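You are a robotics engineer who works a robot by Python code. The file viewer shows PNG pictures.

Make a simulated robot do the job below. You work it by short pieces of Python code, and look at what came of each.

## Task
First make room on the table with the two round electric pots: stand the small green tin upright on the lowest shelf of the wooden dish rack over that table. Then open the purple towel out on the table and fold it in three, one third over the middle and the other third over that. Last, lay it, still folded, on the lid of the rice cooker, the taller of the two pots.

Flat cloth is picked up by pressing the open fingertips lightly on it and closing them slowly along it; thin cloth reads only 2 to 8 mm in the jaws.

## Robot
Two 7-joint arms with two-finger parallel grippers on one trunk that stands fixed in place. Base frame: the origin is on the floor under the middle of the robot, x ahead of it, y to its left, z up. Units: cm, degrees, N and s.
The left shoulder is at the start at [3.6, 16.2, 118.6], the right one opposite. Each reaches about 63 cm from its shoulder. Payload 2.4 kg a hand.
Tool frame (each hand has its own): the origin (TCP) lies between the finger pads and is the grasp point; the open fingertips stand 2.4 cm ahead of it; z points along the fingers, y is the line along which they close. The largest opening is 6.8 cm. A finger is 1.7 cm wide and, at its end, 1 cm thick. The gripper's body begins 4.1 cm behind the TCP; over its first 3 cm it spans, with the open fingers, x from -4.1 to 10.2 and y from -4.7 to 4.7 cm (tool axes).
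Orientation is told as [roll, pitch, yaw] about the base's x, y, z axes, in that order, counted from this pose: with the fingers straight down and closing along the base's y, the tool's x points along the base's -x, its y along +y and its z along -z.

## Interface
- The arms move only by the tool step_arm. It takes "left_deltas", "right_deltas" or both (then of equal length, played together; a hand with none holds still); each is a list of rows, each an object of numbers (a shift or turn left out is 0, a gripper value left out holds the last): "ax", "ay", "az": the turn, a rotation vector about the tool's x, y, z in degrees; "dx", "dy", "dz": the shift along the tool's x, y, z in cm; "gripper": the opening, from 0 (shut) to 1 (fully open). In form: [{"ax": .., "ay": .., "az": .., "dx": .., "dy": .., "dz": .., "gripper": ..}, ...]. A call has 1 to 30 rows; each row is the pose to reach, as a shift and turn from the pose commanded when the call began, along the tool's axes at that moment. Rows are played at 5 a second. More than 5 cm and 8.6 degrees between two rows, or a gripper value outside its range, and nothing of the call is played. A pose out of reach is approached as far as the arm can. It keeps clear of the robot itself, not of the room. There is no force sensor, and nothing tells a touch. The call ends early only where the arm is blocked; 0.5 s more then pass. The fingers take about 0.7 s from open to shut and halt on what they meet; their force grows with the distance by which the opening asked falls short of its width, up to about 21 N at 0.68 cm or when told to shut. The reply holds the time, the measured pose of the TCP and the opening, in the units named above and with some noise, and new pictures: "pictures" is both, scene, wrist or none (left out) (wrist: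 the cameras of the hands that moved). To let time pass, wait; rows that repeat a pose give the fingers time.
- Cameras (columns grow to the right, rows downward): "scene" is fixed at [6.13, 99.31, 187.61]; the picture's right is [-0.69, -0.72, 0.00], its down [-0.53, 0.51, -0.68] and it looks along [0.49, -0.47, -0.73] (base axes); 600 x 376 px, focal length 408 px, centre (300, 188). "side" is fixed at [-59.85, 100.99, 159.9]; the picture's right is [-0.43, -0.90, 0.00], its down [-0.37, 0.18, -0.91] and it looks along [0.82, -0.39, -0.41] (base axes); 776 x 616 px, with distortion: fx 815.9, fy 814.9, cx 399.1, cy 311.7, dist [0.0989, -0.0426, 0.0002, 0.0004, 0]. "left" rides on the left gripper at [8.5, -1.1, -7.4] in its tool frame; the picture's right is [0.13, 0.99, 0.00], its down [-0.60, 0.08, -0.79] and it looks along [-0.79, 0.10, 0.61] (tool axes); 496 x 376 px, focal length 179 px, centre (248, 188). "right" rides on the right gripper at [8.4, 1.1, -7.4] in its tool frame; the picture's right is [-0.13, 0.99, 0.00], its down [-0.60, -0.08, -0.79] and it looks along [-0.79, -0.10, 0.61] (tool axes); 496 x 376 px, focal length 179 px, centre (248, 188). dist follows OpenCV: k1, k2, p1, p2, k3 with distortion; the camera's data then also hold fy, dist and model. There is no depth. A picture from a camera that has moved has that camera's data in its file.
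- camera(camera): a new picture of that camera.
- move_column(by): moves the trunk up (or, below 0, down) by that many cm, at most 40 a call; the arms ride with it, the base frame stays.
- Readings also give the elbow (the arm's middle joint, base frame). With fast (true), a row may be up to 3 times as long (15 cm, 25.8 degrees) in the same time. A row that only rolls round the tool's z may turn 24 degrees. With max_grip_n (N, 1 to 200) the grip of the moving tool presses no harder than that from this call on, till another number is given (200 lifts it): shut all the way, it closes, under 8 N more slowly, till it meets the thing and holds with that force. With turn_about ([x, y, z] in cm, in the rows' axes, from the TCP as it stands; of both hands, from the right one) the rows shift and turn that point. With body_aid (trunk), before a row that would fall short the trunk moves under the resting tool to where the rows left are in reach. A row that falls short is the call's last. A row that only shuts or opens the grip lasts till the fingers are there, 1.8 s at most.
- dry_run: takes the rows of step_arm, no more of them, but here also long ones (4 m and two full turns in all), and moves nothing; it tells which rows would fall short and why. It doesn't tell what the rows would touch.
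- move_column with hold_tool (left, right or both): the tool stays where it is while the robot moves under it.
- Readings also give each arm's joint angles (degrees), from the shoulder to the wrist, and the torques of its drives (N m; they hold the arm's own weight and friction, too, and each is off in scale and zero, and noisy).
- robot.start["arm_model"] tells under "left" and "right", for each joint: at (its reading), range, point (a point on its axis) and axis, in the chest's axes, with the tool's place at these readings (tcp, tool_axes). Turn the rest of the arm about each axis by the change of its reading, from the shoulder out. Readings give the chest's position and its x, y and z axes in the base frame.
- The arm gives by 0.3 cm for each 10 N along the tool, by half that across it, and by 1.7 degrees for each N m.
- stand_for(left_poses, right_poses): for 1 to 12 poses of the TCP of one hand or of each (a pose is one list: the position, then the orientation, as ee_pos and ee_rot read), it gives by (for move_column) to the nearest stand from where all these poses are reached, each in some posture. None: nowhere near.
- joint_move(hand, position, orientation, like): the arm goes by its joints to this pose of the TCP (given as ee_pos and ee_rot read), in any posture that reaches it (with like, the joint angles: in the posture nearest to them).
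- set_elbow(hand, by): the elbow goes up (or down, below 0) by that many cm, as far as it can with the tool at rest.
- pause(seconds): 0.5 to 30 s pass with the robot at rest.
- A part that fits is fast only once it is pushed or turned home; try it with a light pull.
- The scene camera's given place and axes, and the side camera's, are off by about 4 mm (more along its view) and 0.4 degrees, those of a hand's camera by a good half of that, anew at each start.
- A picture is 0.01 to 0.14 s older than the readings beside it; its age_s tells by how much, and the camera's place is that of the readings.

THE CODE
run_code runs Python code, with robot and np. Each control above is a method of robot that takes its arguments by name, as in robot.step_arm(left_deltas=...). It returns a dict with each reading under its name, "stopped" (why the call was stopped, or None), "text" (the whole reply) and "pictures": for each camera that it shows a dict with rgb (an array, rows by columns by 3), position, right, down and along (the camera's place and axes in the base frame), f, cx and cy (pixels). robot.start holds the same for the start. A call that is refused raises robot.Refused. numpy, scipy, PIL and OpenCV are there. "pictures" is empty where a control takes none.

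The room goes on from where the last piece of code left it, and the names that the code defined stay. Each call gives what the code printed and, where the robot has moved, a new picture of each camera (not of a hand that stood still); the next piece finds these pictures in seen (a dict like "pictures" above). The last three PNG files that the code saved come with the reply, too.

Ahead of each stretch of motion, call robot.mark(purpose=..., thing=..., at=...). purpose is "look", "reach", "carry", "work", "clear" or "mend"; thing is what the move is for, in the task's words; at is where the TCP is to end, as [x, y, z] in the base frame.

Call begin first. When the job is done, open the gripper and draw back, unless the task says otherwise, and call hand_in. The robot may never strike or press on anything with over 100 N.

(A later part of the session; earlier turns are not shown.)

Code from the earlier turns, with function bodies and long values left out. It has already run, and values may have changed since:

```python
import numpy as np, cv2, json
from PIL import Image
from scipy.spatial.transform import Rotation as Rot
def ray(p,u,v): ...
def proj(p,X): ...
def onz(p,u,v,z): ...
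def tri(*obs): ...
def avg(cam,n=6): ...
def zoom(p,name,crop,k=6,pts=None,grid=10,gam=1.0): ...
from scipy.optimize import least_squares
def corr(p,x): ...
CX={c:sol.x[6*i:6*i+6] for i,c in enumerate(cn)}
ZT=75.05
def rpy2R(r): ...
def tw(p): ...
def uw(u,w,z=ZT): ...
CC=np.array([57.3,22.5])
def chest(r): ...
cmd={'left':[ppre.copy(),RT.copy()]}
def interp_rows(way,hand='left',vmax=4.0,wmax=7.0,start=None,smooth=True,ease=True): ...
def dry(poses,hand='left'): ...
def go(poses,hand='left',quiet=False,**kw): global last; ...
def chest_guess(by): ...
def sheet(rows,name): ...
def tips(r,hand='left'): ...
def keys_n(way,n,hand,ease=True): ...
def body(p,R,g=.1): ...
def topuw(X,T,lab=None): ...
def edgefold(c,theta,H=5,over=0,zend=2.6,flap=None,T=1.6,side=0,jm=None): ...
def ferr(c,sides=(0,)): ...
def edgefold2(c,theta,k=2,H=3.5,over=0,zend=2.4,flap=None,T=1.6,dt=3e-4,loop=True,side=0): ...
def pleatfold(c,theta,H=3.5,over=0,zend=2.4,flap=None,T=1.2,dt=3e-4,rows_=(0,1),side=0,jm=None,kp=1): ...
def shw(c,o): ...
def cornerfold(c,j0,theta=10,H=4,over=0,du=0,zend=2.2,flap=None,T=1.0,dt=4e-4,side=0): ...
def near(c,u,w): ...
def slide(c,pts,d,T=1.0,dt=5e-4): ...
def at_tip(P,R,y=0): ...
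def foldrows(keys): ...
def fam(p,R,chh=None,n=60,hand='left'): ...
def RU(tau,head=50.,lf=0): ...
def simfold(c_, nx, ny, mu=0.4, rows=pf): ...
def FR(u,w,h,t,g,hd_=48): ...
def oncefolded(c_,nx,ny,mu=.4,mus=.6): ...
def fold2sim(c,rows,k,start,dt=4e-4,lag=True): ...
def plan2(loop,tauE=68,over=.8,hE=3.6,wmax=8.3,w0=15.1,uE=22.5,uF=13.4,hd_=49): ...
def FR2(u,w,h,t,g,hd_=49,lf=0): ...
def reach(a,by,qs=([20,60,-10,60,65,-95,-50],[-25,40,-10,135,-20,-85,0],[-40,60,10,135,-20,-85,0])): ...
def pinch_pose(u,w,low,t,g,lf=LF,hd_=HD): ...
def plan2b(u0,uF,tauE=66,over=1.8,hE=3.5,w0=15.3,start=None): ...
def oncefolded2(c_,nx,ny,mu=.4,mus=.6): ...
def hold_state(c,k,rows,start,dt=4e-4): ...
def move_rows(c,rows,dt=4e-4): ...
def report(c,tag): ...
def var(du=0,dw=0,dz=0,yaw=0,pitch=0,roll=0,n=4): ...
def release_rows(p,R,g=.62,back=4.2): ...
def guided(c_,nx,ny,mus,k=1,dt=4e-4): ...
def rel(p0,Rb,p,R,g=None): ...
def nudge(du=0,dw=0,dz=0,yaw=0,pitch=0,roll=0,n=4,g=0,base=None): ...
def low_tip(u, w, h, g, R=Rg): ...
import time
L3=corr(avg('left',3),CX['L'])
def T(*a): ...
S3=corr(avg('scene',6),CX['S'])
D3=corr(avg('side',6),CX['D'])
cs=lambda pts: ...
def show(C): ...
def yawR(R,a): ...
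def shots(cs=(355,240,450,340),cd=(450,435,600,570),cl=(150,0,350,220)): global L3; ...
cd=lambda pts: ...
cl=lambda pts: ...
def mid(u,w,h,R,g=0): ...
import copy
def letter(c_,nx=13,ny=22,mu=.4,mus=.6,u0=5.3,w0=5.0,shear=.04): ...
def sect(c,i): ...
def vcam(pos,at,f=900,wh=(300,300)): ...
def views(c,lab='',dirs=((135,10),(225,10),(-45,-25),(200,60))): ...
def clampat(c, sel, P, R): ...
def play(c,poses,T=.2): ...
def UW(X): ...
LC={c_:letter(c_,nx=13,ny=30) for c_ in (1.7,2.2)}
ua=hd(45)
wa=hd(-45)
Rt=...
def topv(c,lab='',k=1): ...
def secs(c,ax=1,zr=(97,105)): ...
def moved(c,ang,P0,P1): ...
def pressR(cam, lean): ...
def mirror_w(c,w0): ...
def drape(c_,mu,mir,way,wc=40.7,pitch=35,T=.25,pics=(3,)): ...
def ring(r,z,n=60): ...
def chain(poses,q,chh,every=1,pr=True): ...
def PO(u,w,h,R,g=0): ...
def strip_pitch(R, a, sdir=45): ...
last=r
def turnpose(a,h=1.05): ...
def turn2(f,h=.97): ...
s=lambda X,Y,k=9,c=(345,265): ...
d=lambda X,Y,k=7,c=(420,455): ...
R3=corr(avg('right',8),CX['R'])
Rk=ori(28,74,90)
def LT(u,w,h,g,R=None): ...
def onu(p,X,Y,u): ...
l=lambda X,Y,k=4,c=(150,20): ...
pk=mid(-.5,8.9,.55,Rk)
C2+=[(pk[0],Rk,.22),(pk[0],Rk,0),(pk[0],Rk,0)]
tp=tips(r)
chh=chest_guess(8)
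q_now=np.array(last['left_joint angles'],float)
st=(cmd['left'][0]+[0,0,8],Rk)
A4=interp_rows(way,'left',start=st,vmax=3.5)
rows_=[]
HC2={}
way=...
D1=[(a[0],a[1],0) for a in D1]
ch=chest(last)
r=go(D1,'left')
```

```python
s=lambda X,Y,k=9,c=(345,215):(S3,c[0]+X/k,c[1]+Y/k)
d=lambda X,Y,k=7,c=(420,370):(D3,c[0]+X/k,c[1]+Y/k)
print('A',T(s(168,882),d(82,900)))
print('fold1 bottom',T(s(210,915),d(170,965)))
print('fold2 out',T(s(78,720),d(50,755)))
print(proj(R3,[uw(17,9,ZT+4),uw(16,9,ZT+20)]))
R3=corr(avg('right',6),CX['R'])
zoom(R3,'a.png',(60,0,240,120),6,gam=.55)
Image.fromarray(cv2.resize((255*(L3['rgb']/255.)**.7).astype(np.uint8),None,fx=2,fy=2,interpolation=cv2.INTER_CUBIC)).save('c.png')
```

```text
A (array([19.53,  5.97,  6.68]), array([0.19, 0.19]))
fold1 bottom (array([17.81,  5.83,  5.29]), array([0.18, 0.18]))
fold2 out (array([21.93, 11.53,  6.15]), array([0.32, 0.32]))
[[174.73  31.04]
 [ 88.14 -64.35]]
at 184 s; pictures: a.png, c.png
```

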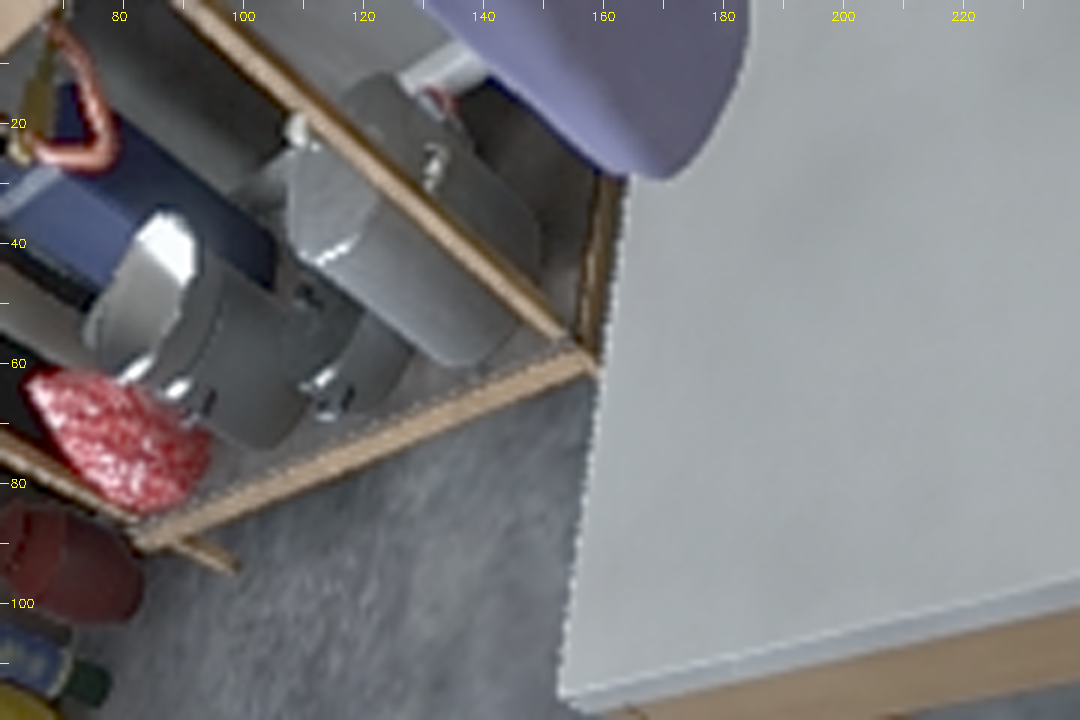

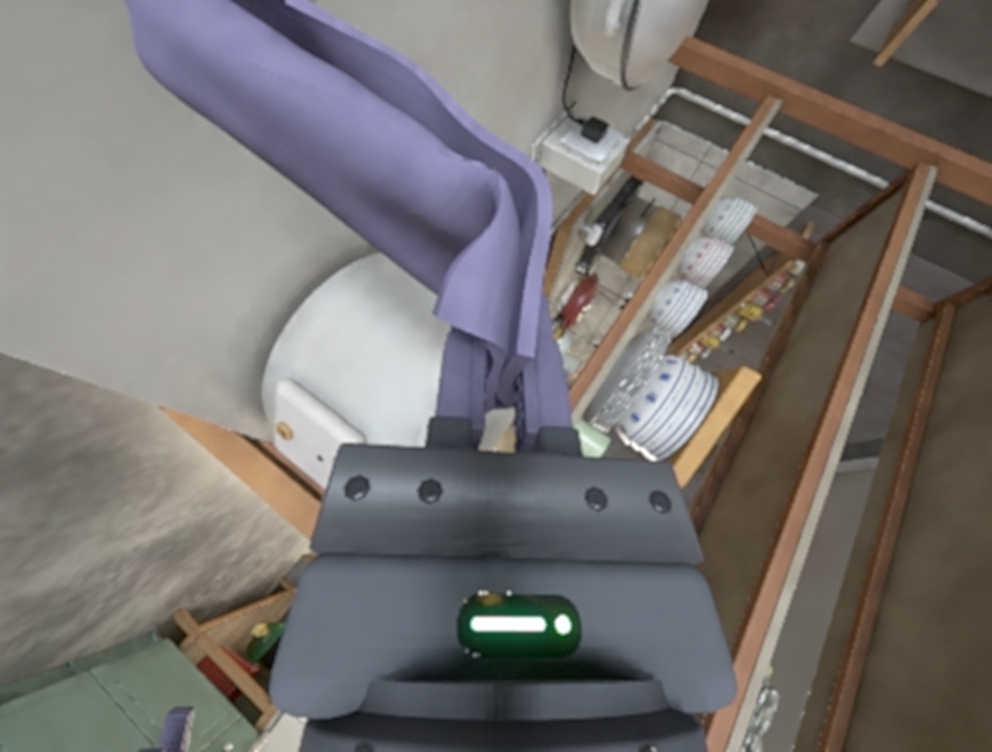

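```python
for z in (4.5,5.2):
    print(z,'right',[UW(onz(R3,60+X/6,Y/6,ZT+z)[None])[0,:2].round(1).tolist() for X,Y in [(640,178),(680,175),(715,130),(740,70),(750,10)]])
    print(z,'left',[UW(onz(L3,X/2,Y/2,ZT+z)[None])[0,:2].round(1).tolist() for X,Y in [(129,2),(135,35),(142,62),(160,83)]])
    print(z,'side',[UW(onz(D3,420+X/7,370+Y/7,ZT+z)[None])[0,:2].round(1).tolist() for X,Y in [(100,935),(170,965),(230,940),(290,908)]])
robot.mark(purpose='carry',thing='purple towel (folded) to the lid of the rice cooker',at=[float(x) for x in PO(8.6,41,26.8,Rk)[0]])
r=robot.move_column(by=8,hold_tool='right');last=r;print(r['text'])
cmd['left']=[cmd['left'][0]+(np.array(r['left_ee_pos'])-[27.96,46.31,101.48]),cmd['left'][1]];print(cmd['left'][0],np.degrees(Rot.from_matrix(rpy2R(r['left_ee_rot']).T@cmd['left'][1]).magnitude()))
cmd['right']=[np.array(r['right_ee_pos'],float),rpy2R(r['right_ee_rot'])]
```

```text
4.5 right [[17.7, 6.9], [16.9, 9.1], [18.1, 10.7], [20.3, 11.6], [22.8, 11.7]]
4.5 left [[17.2, 7.7], [16.6, 8.6], [16.1, 9.5], [16.2, 10.4]]
4.5 side [[19.7, 7.5], [18.0, 7.0], [17.0, 8.3], [16.0, 9.8]]
5.2 right [[16.5, 7.9], [15.8, 10.1], [17.0, 11.6], [19.0, 12.5], [21.5, 12.6]]
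5.2 left [[17.0, 7.5], [16.4, 8.3], [15.9, 9.2], [16.0, 10.0]]
5.2 side [[19.5, 6.6], [17.7, 6.1], [16.7, 7.4], [15.8, 8.9]]
clock: 185.8
left_ee_pos: [27.97, 46.35, 109.33]
left_ee_rot: [57.0, -5.4, -61.4]
left_gripper_width: 0.92
left_joint angles: [-33.9, 42.5, 51.2, 118.2, 43.9, -53.9, -67.6]
left_joint torques: [0.27, 7.69, 4.56, 3.26, -0.02, 0.63, 0.05]
left_elbow: [-5.0, 33.79, 112.33]
right_ee_pos: [23.96, 2.92, 93.95]
right_ee_rot: [-35.1, 57.6, -157.7]
right_gripper_width: 2.71
right_joint angles: [31.0, 42.5, -90.5, 113.8, -29.3, -19.9, -93.8]
right_joint torques: [4.33, 0.65, 1.29, 2.66, -0.31, 0.22, -0.04]
right_elbow: [12.34, -30.49, 109.78]
trunk travel left (down, up): [-48.0, 37.0]
chest position: [1.25, 0.15, 126.75]
chest axes: [[0.9993, -0.0001, -0.0374], [0.0, 1.0, -0.0016], [0.0374, 0.0015, 0.9993]]
[ 27.97  46.37 109.21] 0.3756281919262331
at 186 s; pictures: scene, left, side
```

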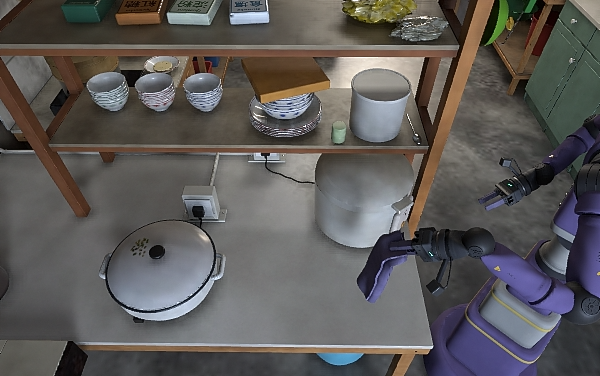

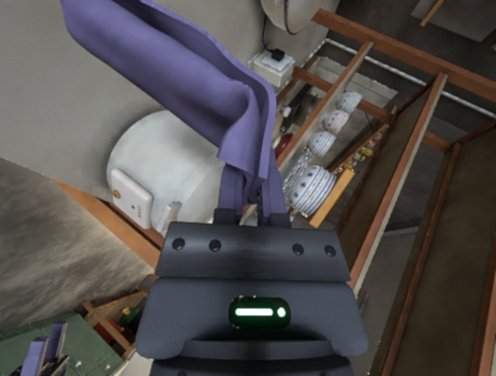

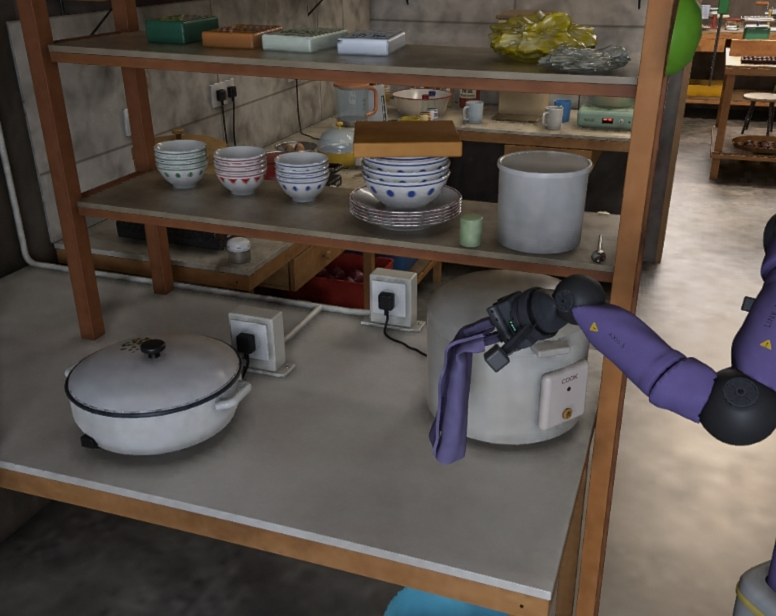

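```python
ch=chest(last);q_now=np.array(last['left_joint angles'],float)
way=[PO(20.5,14.5,40.5,strip_pitch(Rk,14)),PO(25.5,23.5,46.3,strip_pitch(Rk,9)),PO(28.7,33,47.6,strip_pitch(Rk,6)),PO(29.7,41.5,47.0,strip_pitch(Rk,5))]
D2=[(a[0],a[1],0) for a in keys_n(way,18,'left')]
chain(D2,q_now,ch,3)
wy=[(29.5,41.5,119.6),(27,41.5,119.3),(24,41.5,118.7),(21,41.5,117.3),(18.3,41.5,115),(16,41.4,112.2),(14,41.3,109.3),(12,41.2,106.4),(10.2,41.2,103.7),(9,41.2,101.7)]
D3_=[PO(u,w,z-ZT,strip_pitch(Rk,5)) for u,w,z in wy]
print(dry(D2+D3_,'left'))
```

```text
0 [-32  45  49 117  43 -54 -66] 0.0 0.0 elbow [ -4.  34. 113.] wrist [ 16.  40. 119.] {'tipz': 32.69, 'bodyz': 33.0, 'cook': None, 'xmax': 31.3}
3 [-26  52  47 115  42 -58 -61] 0.0 0.0 elbow [ -2.  36. 114.] wrist [ 19.  40. 122.] {'tipz': 36.19, 'bodyz': 36.3, 'cook': None, 'xmax': 34.3}
6 [-13  70  32 107  41 -57 -49] 0.0 0.0 elbow [  3.  39. 119.] wrist [ 24.  39. 126.] {'tipz': 41.45, 'bodyz': 41.2, 'cook': None, 'xmax': 40.1}
9 [-38 112  30  91  41 -39  -9] 0.0 0.0 elbow [ 11.  38. 133.] wrist [ 33.  36. 129.] {'tipz': 45.7, 'bodyz': 44.9, 'cook': None, 'xmax': 49.1}
12 [-56 135  38  68  47 -34  -1] 0.0 0.0 elbow [ 19.  32. 134.] wrist [ 41.  31. 130.] {'tipz': 46.63, 'bodyz': 45.5, 'cook': None, 'xmax': 57.4}
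15 [-65 146  41  53  54 -32  -4] 0.42 0.8 elbow [ 23.  28. 133.] wrist [ 45.  28. 129.] {'tipz': 46.21, 'bodyz': 45.0, 'cook': None, 'xmax': 61.6}
17 [-65 146  42  55  51 -31  -1] 1.66 3.2 elbow [ 23.  28. 133.] wrist [ 45.  27. 129.] {'tipz': 46.04, 'bodyz': 44.8, 'cook': None, 'xmax': 63.1}
every row is in reach
at 186 s; pictures: scene, side
```

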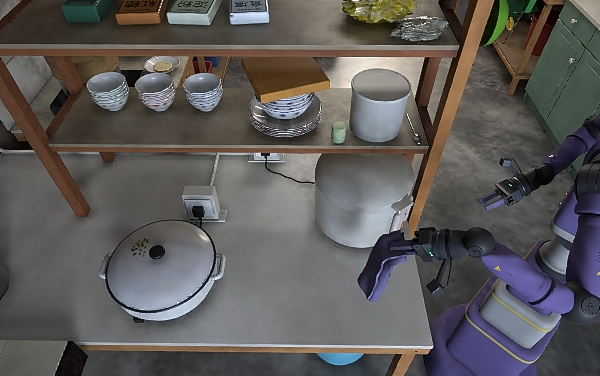

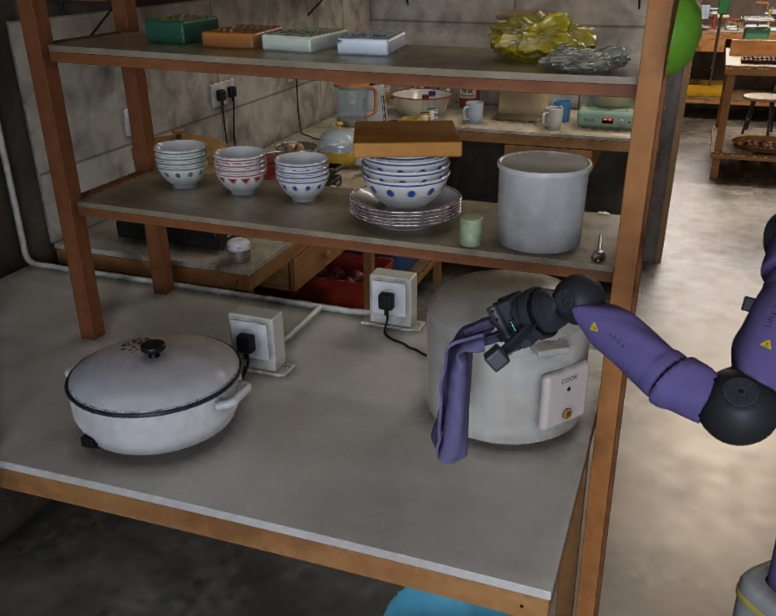

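```python
way=[PO(22.5,14.5,35,strip_pitch(Rk,14)),PO(27.8,22.5,40.5,strip_pitch(Rk,9)),PO(30,32,46,strip_pitch(Rk,6)),PO(29.7,41.5,47.0,strip_pitch(Rk,5))]
D2=[(a[0],a[1],0) for a in keys_n(way,18,'left')]
qq=chain(D2,q_now,ch,2);chain(D3_,qq,ch,3)
for a in D2:
    t=a[0]+2.4*a[1][:,2];b=t+ua*3.5;print(round(np.linalg.norm(b[:2]-CC[:2])-15.1-3.5,1),round(t[2]-20.3,1),end=' | ')
print(dry(D2+D3_,'left'))
```

```text
0 [-31  45  48 115  42 -53 -67] 0.0 0.0 elbow [ -4.  34. 113.] wrist [ 16.  41. 118.] {'tipz': 32.17, 'bodyz': 32.4, 'cook': None, 'xmax': 31.6}
2 [-26  49  43 111  40 -52 -64] 0.0 0.0 elbow [ -2.  35. 113.] wrist [ 19.  41. 119.] {'tipz': 32.72, 'bodyz': 32.9, 'cook': None, 'xmax': 34.0}
4 [-15  55  33 103  37 -51 -61] 0.0 0.0 elbow [  1.  36. 114.] wrist [ 22.  41. 119.] {'tipz': 33.69, 'bodyz': 33.6, 'cook': None, 'xmax': 37.9}
6 [  6  58  15  95  32 -51 -59] 0.0 0.0 elbow [  6.  37. 115.] wrist [ 27.  41. 121.] {'tipz': 36.16, 'bodyz': 35.8, 'cook': None, 'xmax': 43.2}
8 [ 31  53   0  85  26 -55 -62] 0.0 0.0 elbow [ 12.  35. 115.] wrist [ 32.  39. 124.] {'tipz': 39.68, 'bodyz': 38.9, 'cook': None, 'xmax': 48.6}
10 [ 51  44 -10  74  17 -58 -65] 0.0 0.0 elbow [ 18.  32. 117.] wrist [ 38.  36. 127.] {'tipz': 43.65, 'bodyz': 42.7, 'cook': None, 'xmax': 53.9}
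12 [ 63  35 -16  63   9 -56 -63] 0.0 0.0 elbow [ 22.  29. 119.] wrist [ 42.  32. 128.] {'tipz': 45.34, 'bodyz': 44.2, 'cook': None, 'xmax': 58.1}
14 [ 69  28 -19  53   3 -53 -61] 0.0 0.0 elbow [ 24.  27. 121.] wrist [ 44.  29. 129.] {'tipz': 45.73, 'bodyz': 44.6, 'cook': None, 'xmax': 60.8}
16 [ 74  23 -21  44  -1 -50 -58] 0.0 0.0 elbow [ 25.  25. 122.] wrist [ 46.  27. 129.] {'tipz': 45.95, 'bodyz': 44.8, 'cook': None, 'xmax': 62.5}
17 [ 77  21 -22  40  -2 -48 -57] 0.0 0.0 elbow [ 25.  24. 123.] wrist [ 47.  26. 129.] {'tipz': 46.04, 'bodyz': 44.8, 'cook': None, 'xmax': 63.1}
0 [ 72  22 -22  42  -3 -46 -55] 0.0 0.0 elbow [ 25.  24. 121.] wrist [ 47.  26. 126.] {'tipz': 43.59, 'bodyz': 42.4, 'cook': None, 'xmax': 63.0}
3 [ 51  24 -21  83  -8 -69 -47] 0.0 0.0 elbow [ 21.  25. 114.] wrist [ 41.  20. 124.] {'tipz': 41.29, 'bodyz': 40.1, 'cook': None, 'xmax': 57.0}
6 [ 33  22 -25  97 -21 -72 -36] 0.0 0.0 elbow [ 16.  24. 109.] wrist [ 35.  15. 116.] {'tipz': 33.29, 'bodyz': 32.1, 'cook': None, 'xmax': 51.9}
9 [ 21  19 -30  97 -34 -68 -24] 0.0 0.0 elbow [ 13.  23. 106.] wrist [ 32.  12. 108.] {'tipz': 25.69, 'bodyz': 24.5, 'cook': 2.3, 'xmax': 48.3}
17.9 87.8 | 17.4 88.1 | 16.7 88.4 | 16.0 88.7 | 15.0 89.4 | 13.9 90.2 | 12.1 91.8 | 10.6 93.5 | 8.9 95.4 | 6.8 97.7 | 5.1 99.4 | 3.2 100.7 | 1.8 101.0 | 0.3 101.3 | -0.6 101.4 | -1.3 101.6 | -1.8 101.7 | -2.1 101.8 | every row is in reach
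at 186 s; pictures: scene, side
```

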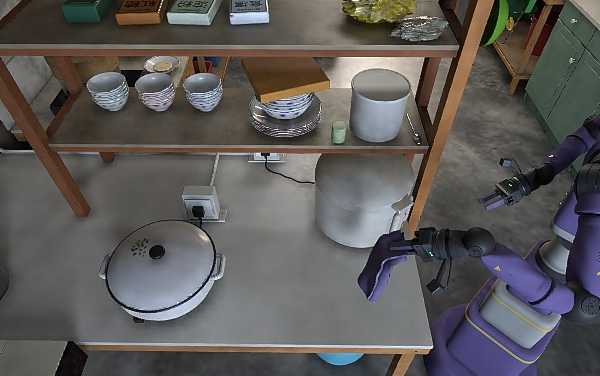

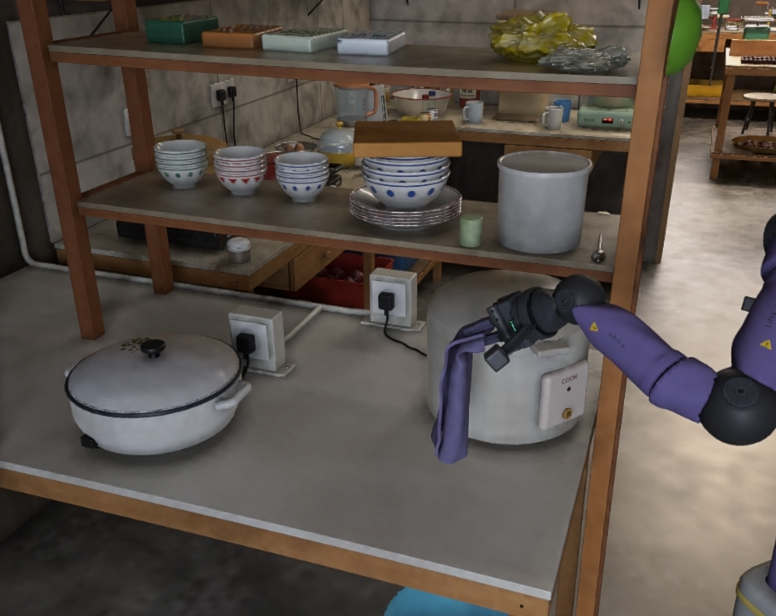

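```python
r=go(D2,'left')
time.sleep(1.2)
shots(cs=(285,80,420,210),cd=(380,130,600,350),cl=(0,0,330,260))
zoom(D3,'b.png',(380,130,600,350),5,gam=.7)
zoom(L3,'c.png',(0,0,330,260),3,gam=.7)
```

```text
t 191.1 pos [60.24, 33.4, 123.47] err [-0.22 -0.17  0.57] 0.1 w 0.92 q [75.4, 24.7, -27.7, 46.8, 2.3, -52.4, -54.5] tau [8.72, 1.56, 2.05, 4.07, -0.34, 0.87, 0.03] elbow [25.17, 25.27, 122.32] chest [1.41, 0.09, 126.63] stopped None
at 191 s; pictures: scene, left, side, a.png, b.png, c.png
```

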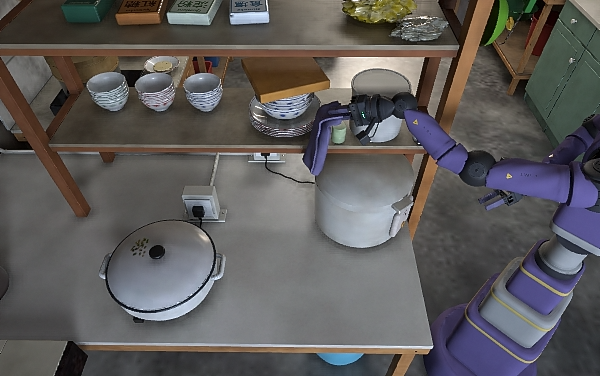

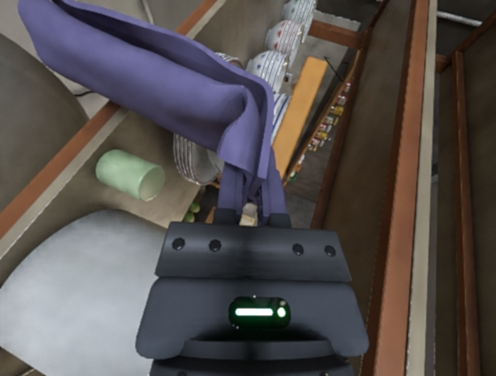

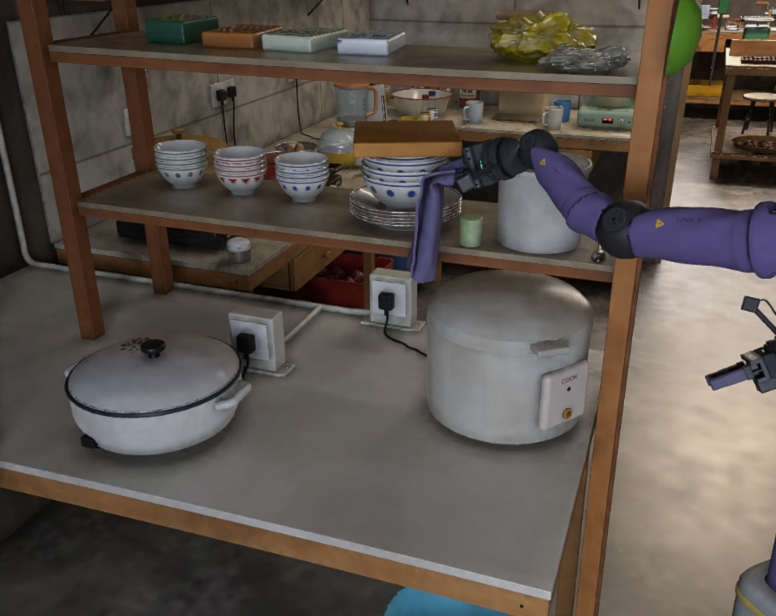

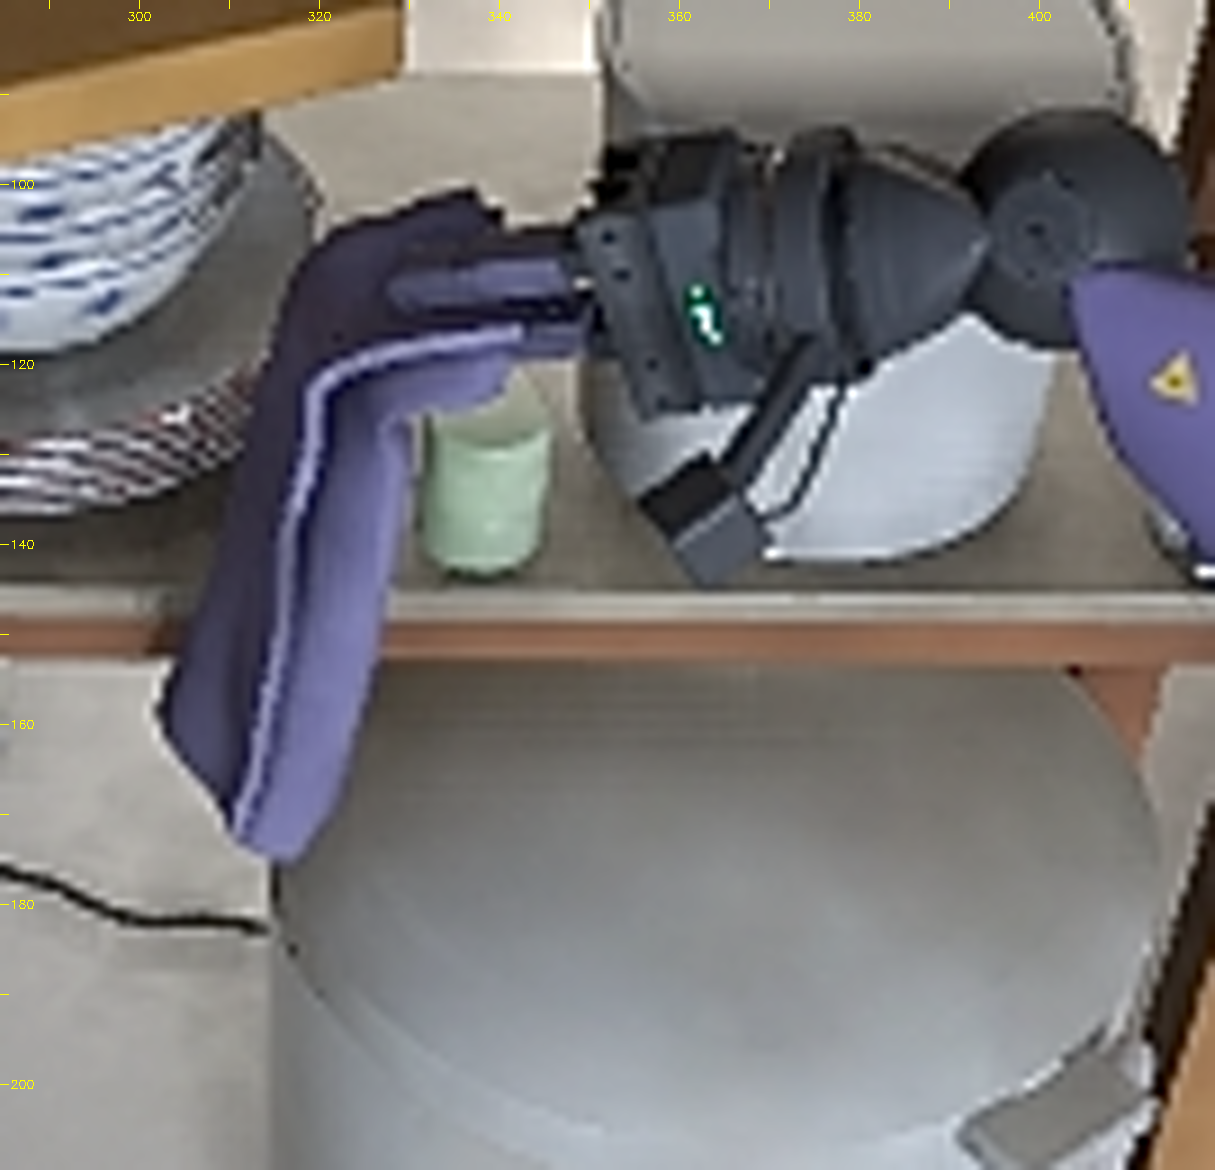

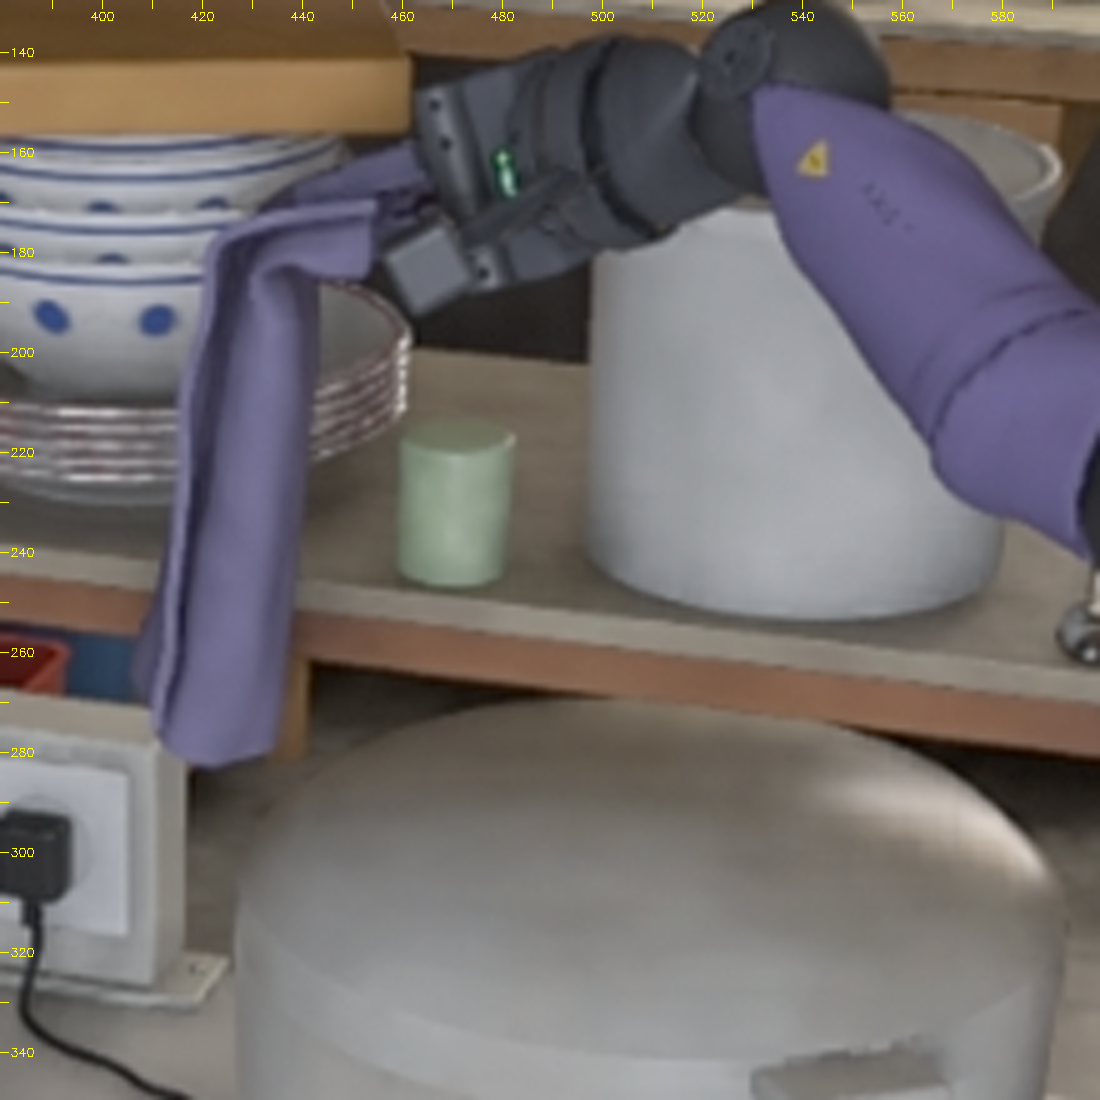

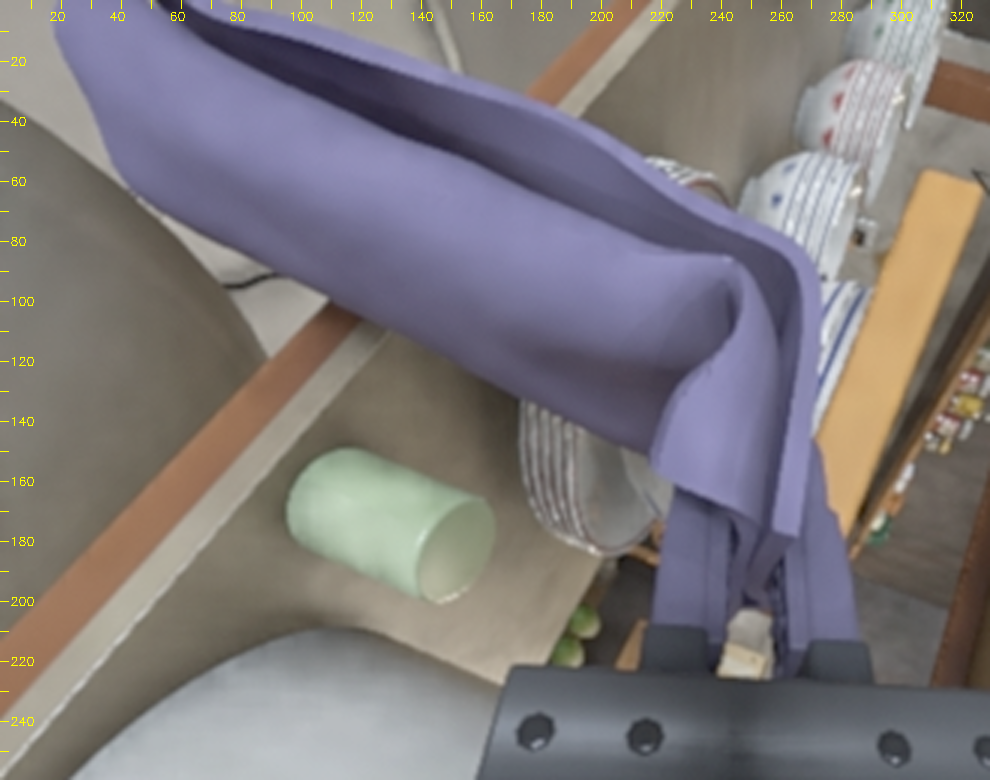

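```python
s=lambda X,Y,k=9,c=(285,80):(S3,c[0]+X/k,c[1]+Y/k)
d=lambda X,Y,k=5,c=(380,130):(D3,c[0]+X/k,c[1]+Y/k)
l=lambda X,Y,k=3,c=(0,0):(L3,c[0]+X/k,c[1]+Y/k)
def TZ(*a):
    P,res=tri(*a);return np.round(np.r_[tw(P),P[2]],2),np.round(res,2)
print('A',TZ(s(238,835),d(158,712)))
print('fold1 bottom',TZ(s(285,860),d(210,768),l(55,25)))
print('base bottom',TZ(d(272,748),l(128,190)))
print('tips',UW(tips(last)).mean(0)+[0,0,ZT])
M=np.vstack([ring(15.1,97.1,90),ring(14.4,99.05,90),ring(12.4,99.9,90),ring(6,99.9,30)])
zoom(D3,'b.png',(400,240,600,370),6,gam=.7,pts=M)
zoom(S3,'a.png',(295,140,425,220),9,gam=.8,pts=M)
Mv=M[((M-L3['position'])@L3['along'])>2]
zoom(L3,'c.png',(0,0,200,260),4,gam=.6,pts=Mv)
```

```text
A (array([ 33.93,  37.18, 105.1 ]), array([0.16, 0.16]))
fold1 bottom (array([ 32.35,  38.56, 102.57]), array([0.17, 0.15, 0.05]))
base bottom (array([ 30.76,  41.62, 102.47]), array([0.08, 0.08]))
tips [ 29.42  41.47 122.61]
at 191 s; pictures: b.png, a.png, c.png
```

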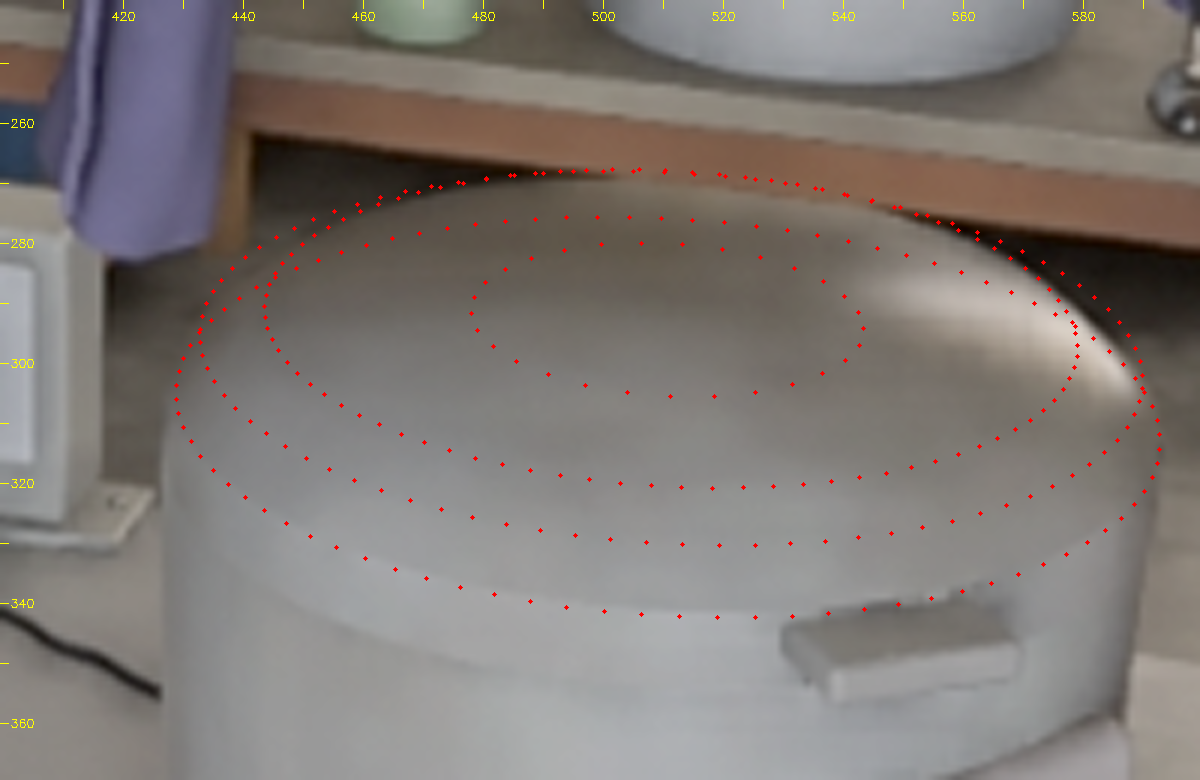

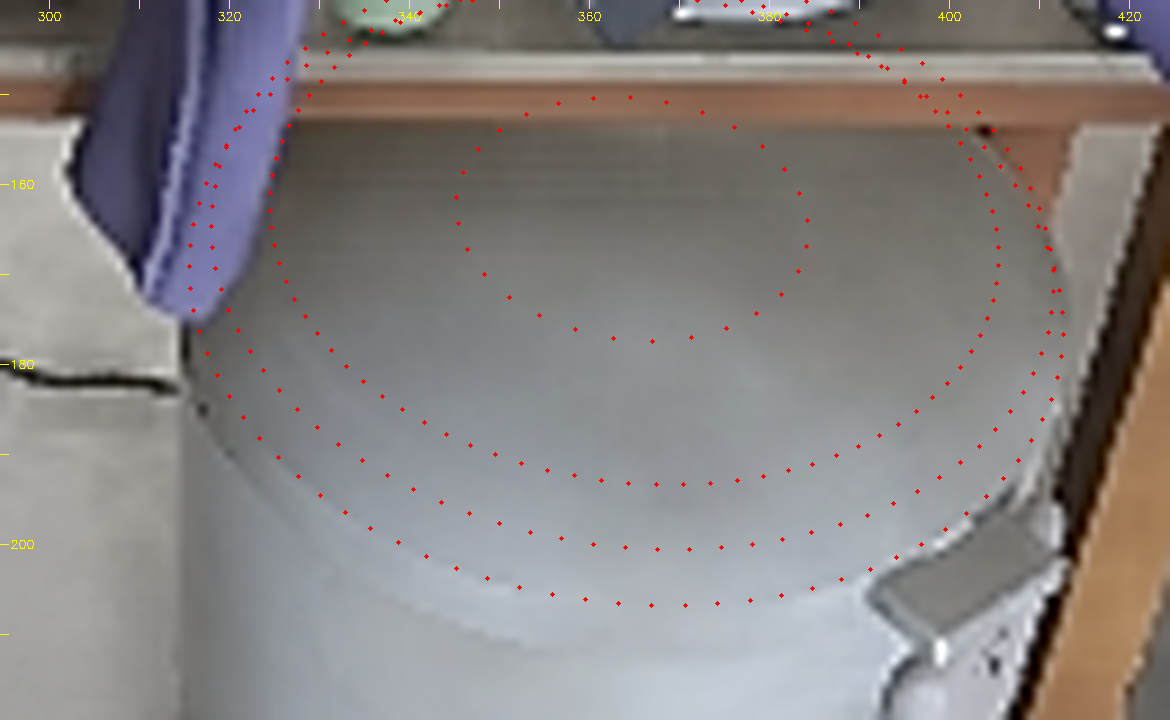

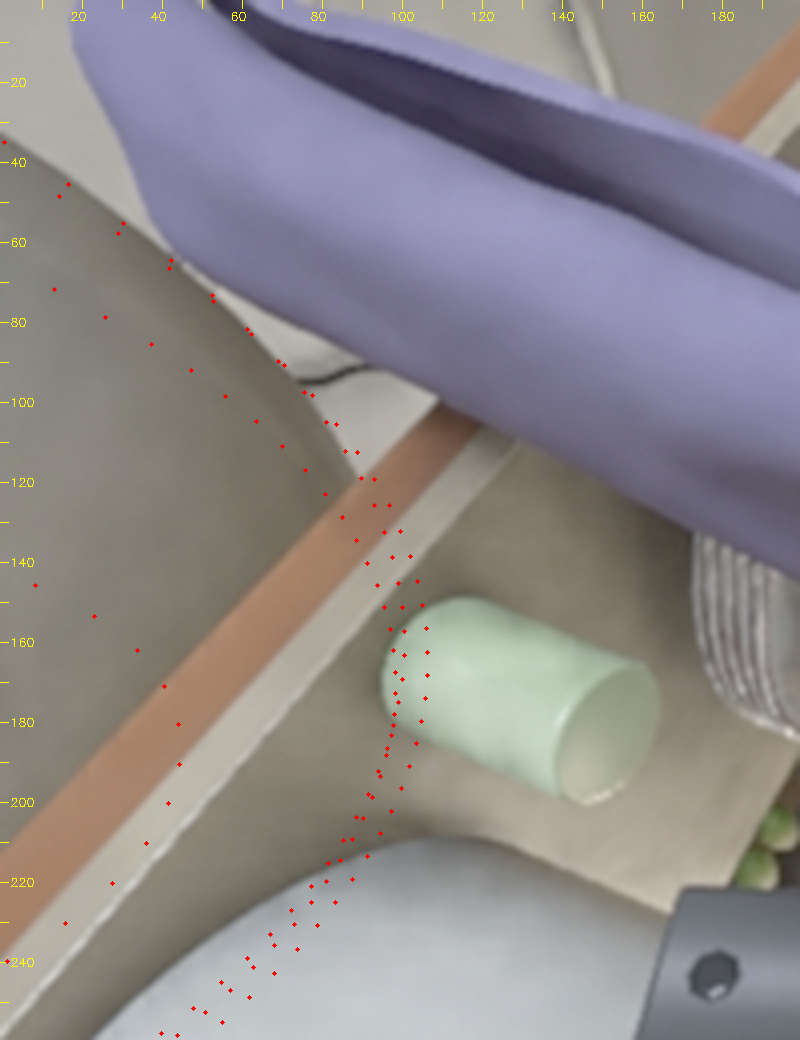

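```python
D6=corr(avg('side',10),CX['D']);S6=corr(avg('scene',8),CX['S']);L6=corr(avg('left',6),CX['L'])
def edge_pts(p,guess,half=4):
    g=cv2.GaussianBlur(p['rgb'].astype(np.float32).mean(2),(0,0),.6);G=np.array(guess,float);out=[]
    for i,a in enumerate(G):
        t=G[min(i+1,len(G)-1)]-G[max(i-1,0)];t/=np.linalg.norm(t);n=np.array([t[1],-t[0]]);ss=np.arange(-half,half+.01,.1)
        v=0
        for o in(-1.5,0,1.5):
            P=(a+o*t+ss[:,None]*n-.5).astype(np.float32);v=v+cv2.remap(g,P[:,0][None],P[:,1][None],cv2.INTER_CUBIC)[0]
        k=np.abs(np.gradient(gaussian_filter1d(v,3))).argmax();out.append(a+ss[k]*n)
    return np.array(out)
from scipy.ndimage import gaussian_filter1d
eL=edge_pts(D6,[(427.5,335),(427.5,320),(429,309),(433,299),(440,290),(449,283),(459,277),(470,273.3),(482,270.6)],3)
eR=edge_pts(D6,[(556,276),(564,280),(572,285.5),(579,291.5),(585,298),(589,304)],2.5)
eW=edge_pts(L6,[(4,36),(14,42.5),(25,50),(35,58),(58,79),(68,90),(78,102),(86,114)],4)
seam=np.array([(432,329),(440,336),(450,342),(465,348),(480,351.5),(500,354.3),(520,355.5)])
im=zoom(D6,None,(415,255,605,370),7,gam=.7)
for q in np.vstack([eL,eR,seam]): cv2.circle(im,(int((q[0]-415)*7),int((q[1]-255)*7)),2,(255,0,0),-1)
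Image.fromarray(im).save('a.png')
def miss(p,q,par):
    cx,cy,R,z0,H,n=par;o,dd=ray(p,*q);t=np.linspace(-25,25,1001)+(np.array([cx,cy,z0])-o)@dd;P=o+t[:,None]*dd
    r=np.hypot(P[:,0]-cx,P[:,1]-cy);z=np.maximum(P[:,2]-z0,0);F=((r/R)**n+(z/H)**n)**(1/n);i=F.argmin()
    gr=np.hypot((r[i]/R)**(n-1)/R,(z[i]/H)**(n-1)/H)*F[i]**(1-n);return (F[i]-1)/gr
for nfix in (2,2.5,3,4):
    f=lambda x:np.r_[[miss(D6,q,list(x)+[nfix]) for q in np.vstack([eL,eR])],[miss(L6,q,list(x)+[nfix]) for q in eW],(x[0]-CC[0])*.5,(x[1]-CC[1])*.5,(x[2]-15.1)*.3]
    s_=least_squares(f,[CC[0],CC[1],15.1,95.5,4.8]);print(nfix,s_.x.round(2),np.sqrt((s_.fun**2).mean()).round(3))
    cx,cy,R,z0,H=s_.x;print('   z(r)',[(rr,round(z0+H*(1-(rr/R)**nfix)**(1/nfix),1)) for rr in (0,5,8,10,12,13.5,14.5)])
```

```text
2 [57.34 22.4  15.49 95.48  6.79] 0.123
   z(r) [(0, np.float64(102.3)), (5, np.float64(101.9)), (8, np.float64(101.3)), (10, np.float64(100.7)), (12, np.float64(99.8)), (13.5, np.float64(98.8)), (14.5, np.float64(97.9))]
2.5 [57.35 22.43 15.49 94.71  6.8 ] 0.126
   z(r) [(0, np.float64(101.5)), (5, np.float64(101.3)), (8, np.float64(101.0)), (10, np.float64(100.5)), (12, np.float64(99.7)), (13.5, np.float64(98.9)), (14.5, np.float64(97.9))]
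3 [57.34 22.45 15.48 93.96  7.08] 0.13
   z(r) [(0, np.float64(101.0)), (5, np.float64(101.0)), (8, np.float64(100.7)), (10, np.float64(100.3)), (12, np.float64(99.7)), (13.5, np.float64(98.9)), (14.5, np.float64(98.0))]
4 [57.33 22.49 15.47 92.38  8.13] 0.137
   z(r) [(0, np.float64(100.5)), (5, np.float64(100.5)), (8, np.float64(100.4)), (10, np.float64(100.1)), (12, np.float64(99.6)), (13.5, np.float64(98.9)), (14.5, np.float64(98.0))]
at 191 s; pictures: a.png
```

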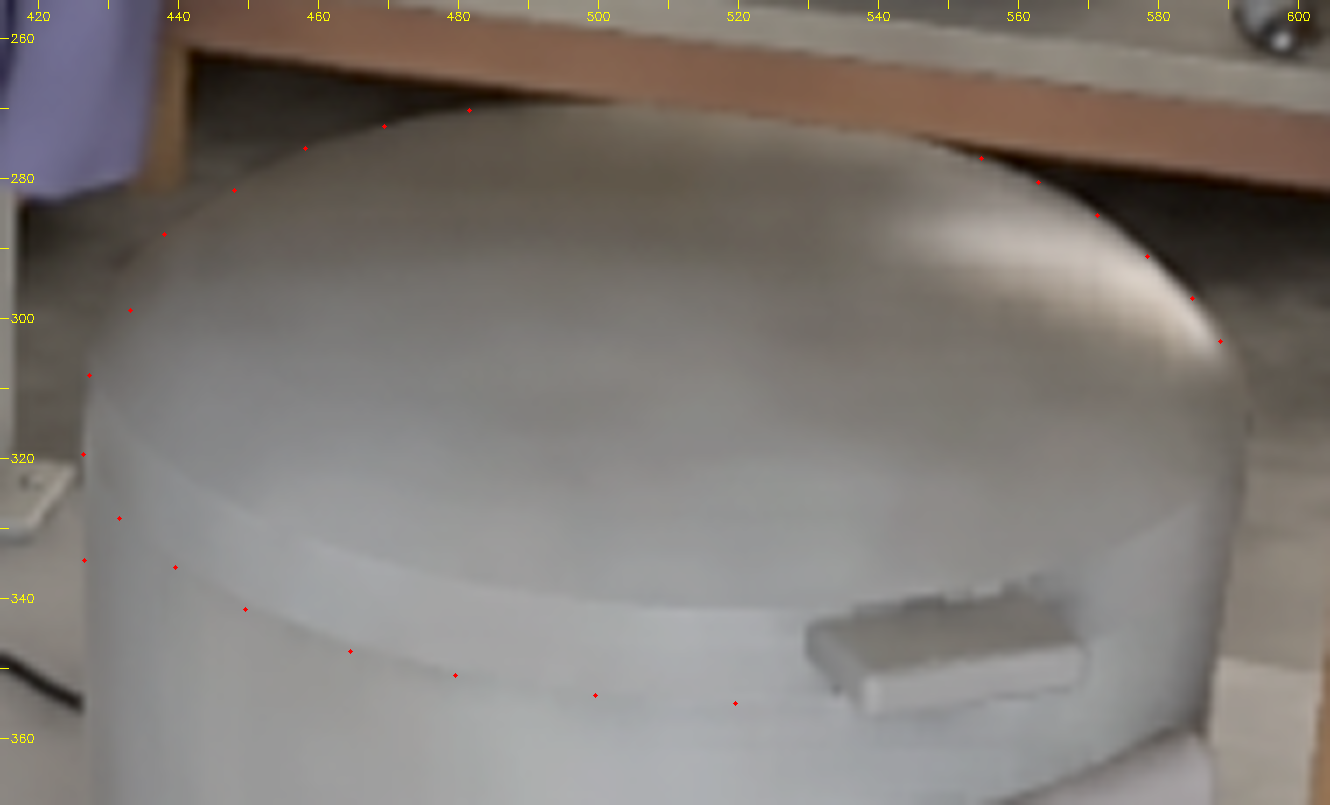

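```python
found=[]
def scan(n,v,dep=0):
    if isinstance(v,dict):
        if 'rgb' in v and 'position' in v:
            p=np.array(v['position'],float)
            if 92<p[2]<122 and np.shape(v['rgb'])[0]==376:
                c3=np.array([CC[0],CC[1],100.]);z=(c3-p)@np.array(v['along'])
                if z>3:
                    try: uv=proj(v,[c3])[0]
                    except Exception: return
                    if -60<uv[0]<560 and -60<uv[1]<260: found.append((n,v,p.round(1),uv.round()))
        elif dep<3:
            for k,x in list(v.items()): scan(n+'.'+str(k),x,dep+1)
    elif isinstance(v,(list,tuple)) and dep<2 and len(v)<50:
        for k,x in enumerate(v): scan(n+'[%d]'%k,x,dep+1)
for n,v in list(globals().items()):
    if n not in('found',) and not n.startswith('__'): scan(n,v)
scan('start',robot.start)
for f in found: print(f[0],f[2],f[3])
```

```text
Lv2 [ 58.9  32.3 114.7] [338. 207.]
Lv3 [ 59.   32.4 113.6] [346. 212.]
at 191 s; pictures: none, as the robot has not moved
```

```python
ims=[]
for f in found:
    p=f[1];im=cv2.resize((255*(p['rgb']/255.)**.6).astype(np.uint8),None,fx=2,fy=2,interpolation=cv2.INTER_CUBIC);ims.append(im)
sheet([ims[:1]],'a.png')
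zoom(S6,'b.png',(305,145,420,225),10,gam=1.0)
g=S6['rgb'][150:215,312:415].astype(float).mean(2);g=np.clip((g-70)/(185-70),0,1);Image.fromarray(cv2.resize(cv2.applyColorMap((g*255).astype(np.uint8),cv2.COLORMAP_TURBO)[:,:,::-1],None,fx=9,fy=9,interpolation=cv2.INTER_CUBIC)).save('b.png')
g=D6['rgb'][265:360,422:598].astype(float).mean(2);g=np.clip((g-50)/(160-50),0,1);Image.fromarray(cv2.resize(cv2.applyColorMap((g*255).astype(np.uint8),cv2.COLORMAP_TURBO)[:,:,::-1],None,fx=6,fy=6,interpolation=cv2.INTER_CUBIC)).save('c.png')
```

```text
at 191 s; pictures: a.png, b.png, c.png
```

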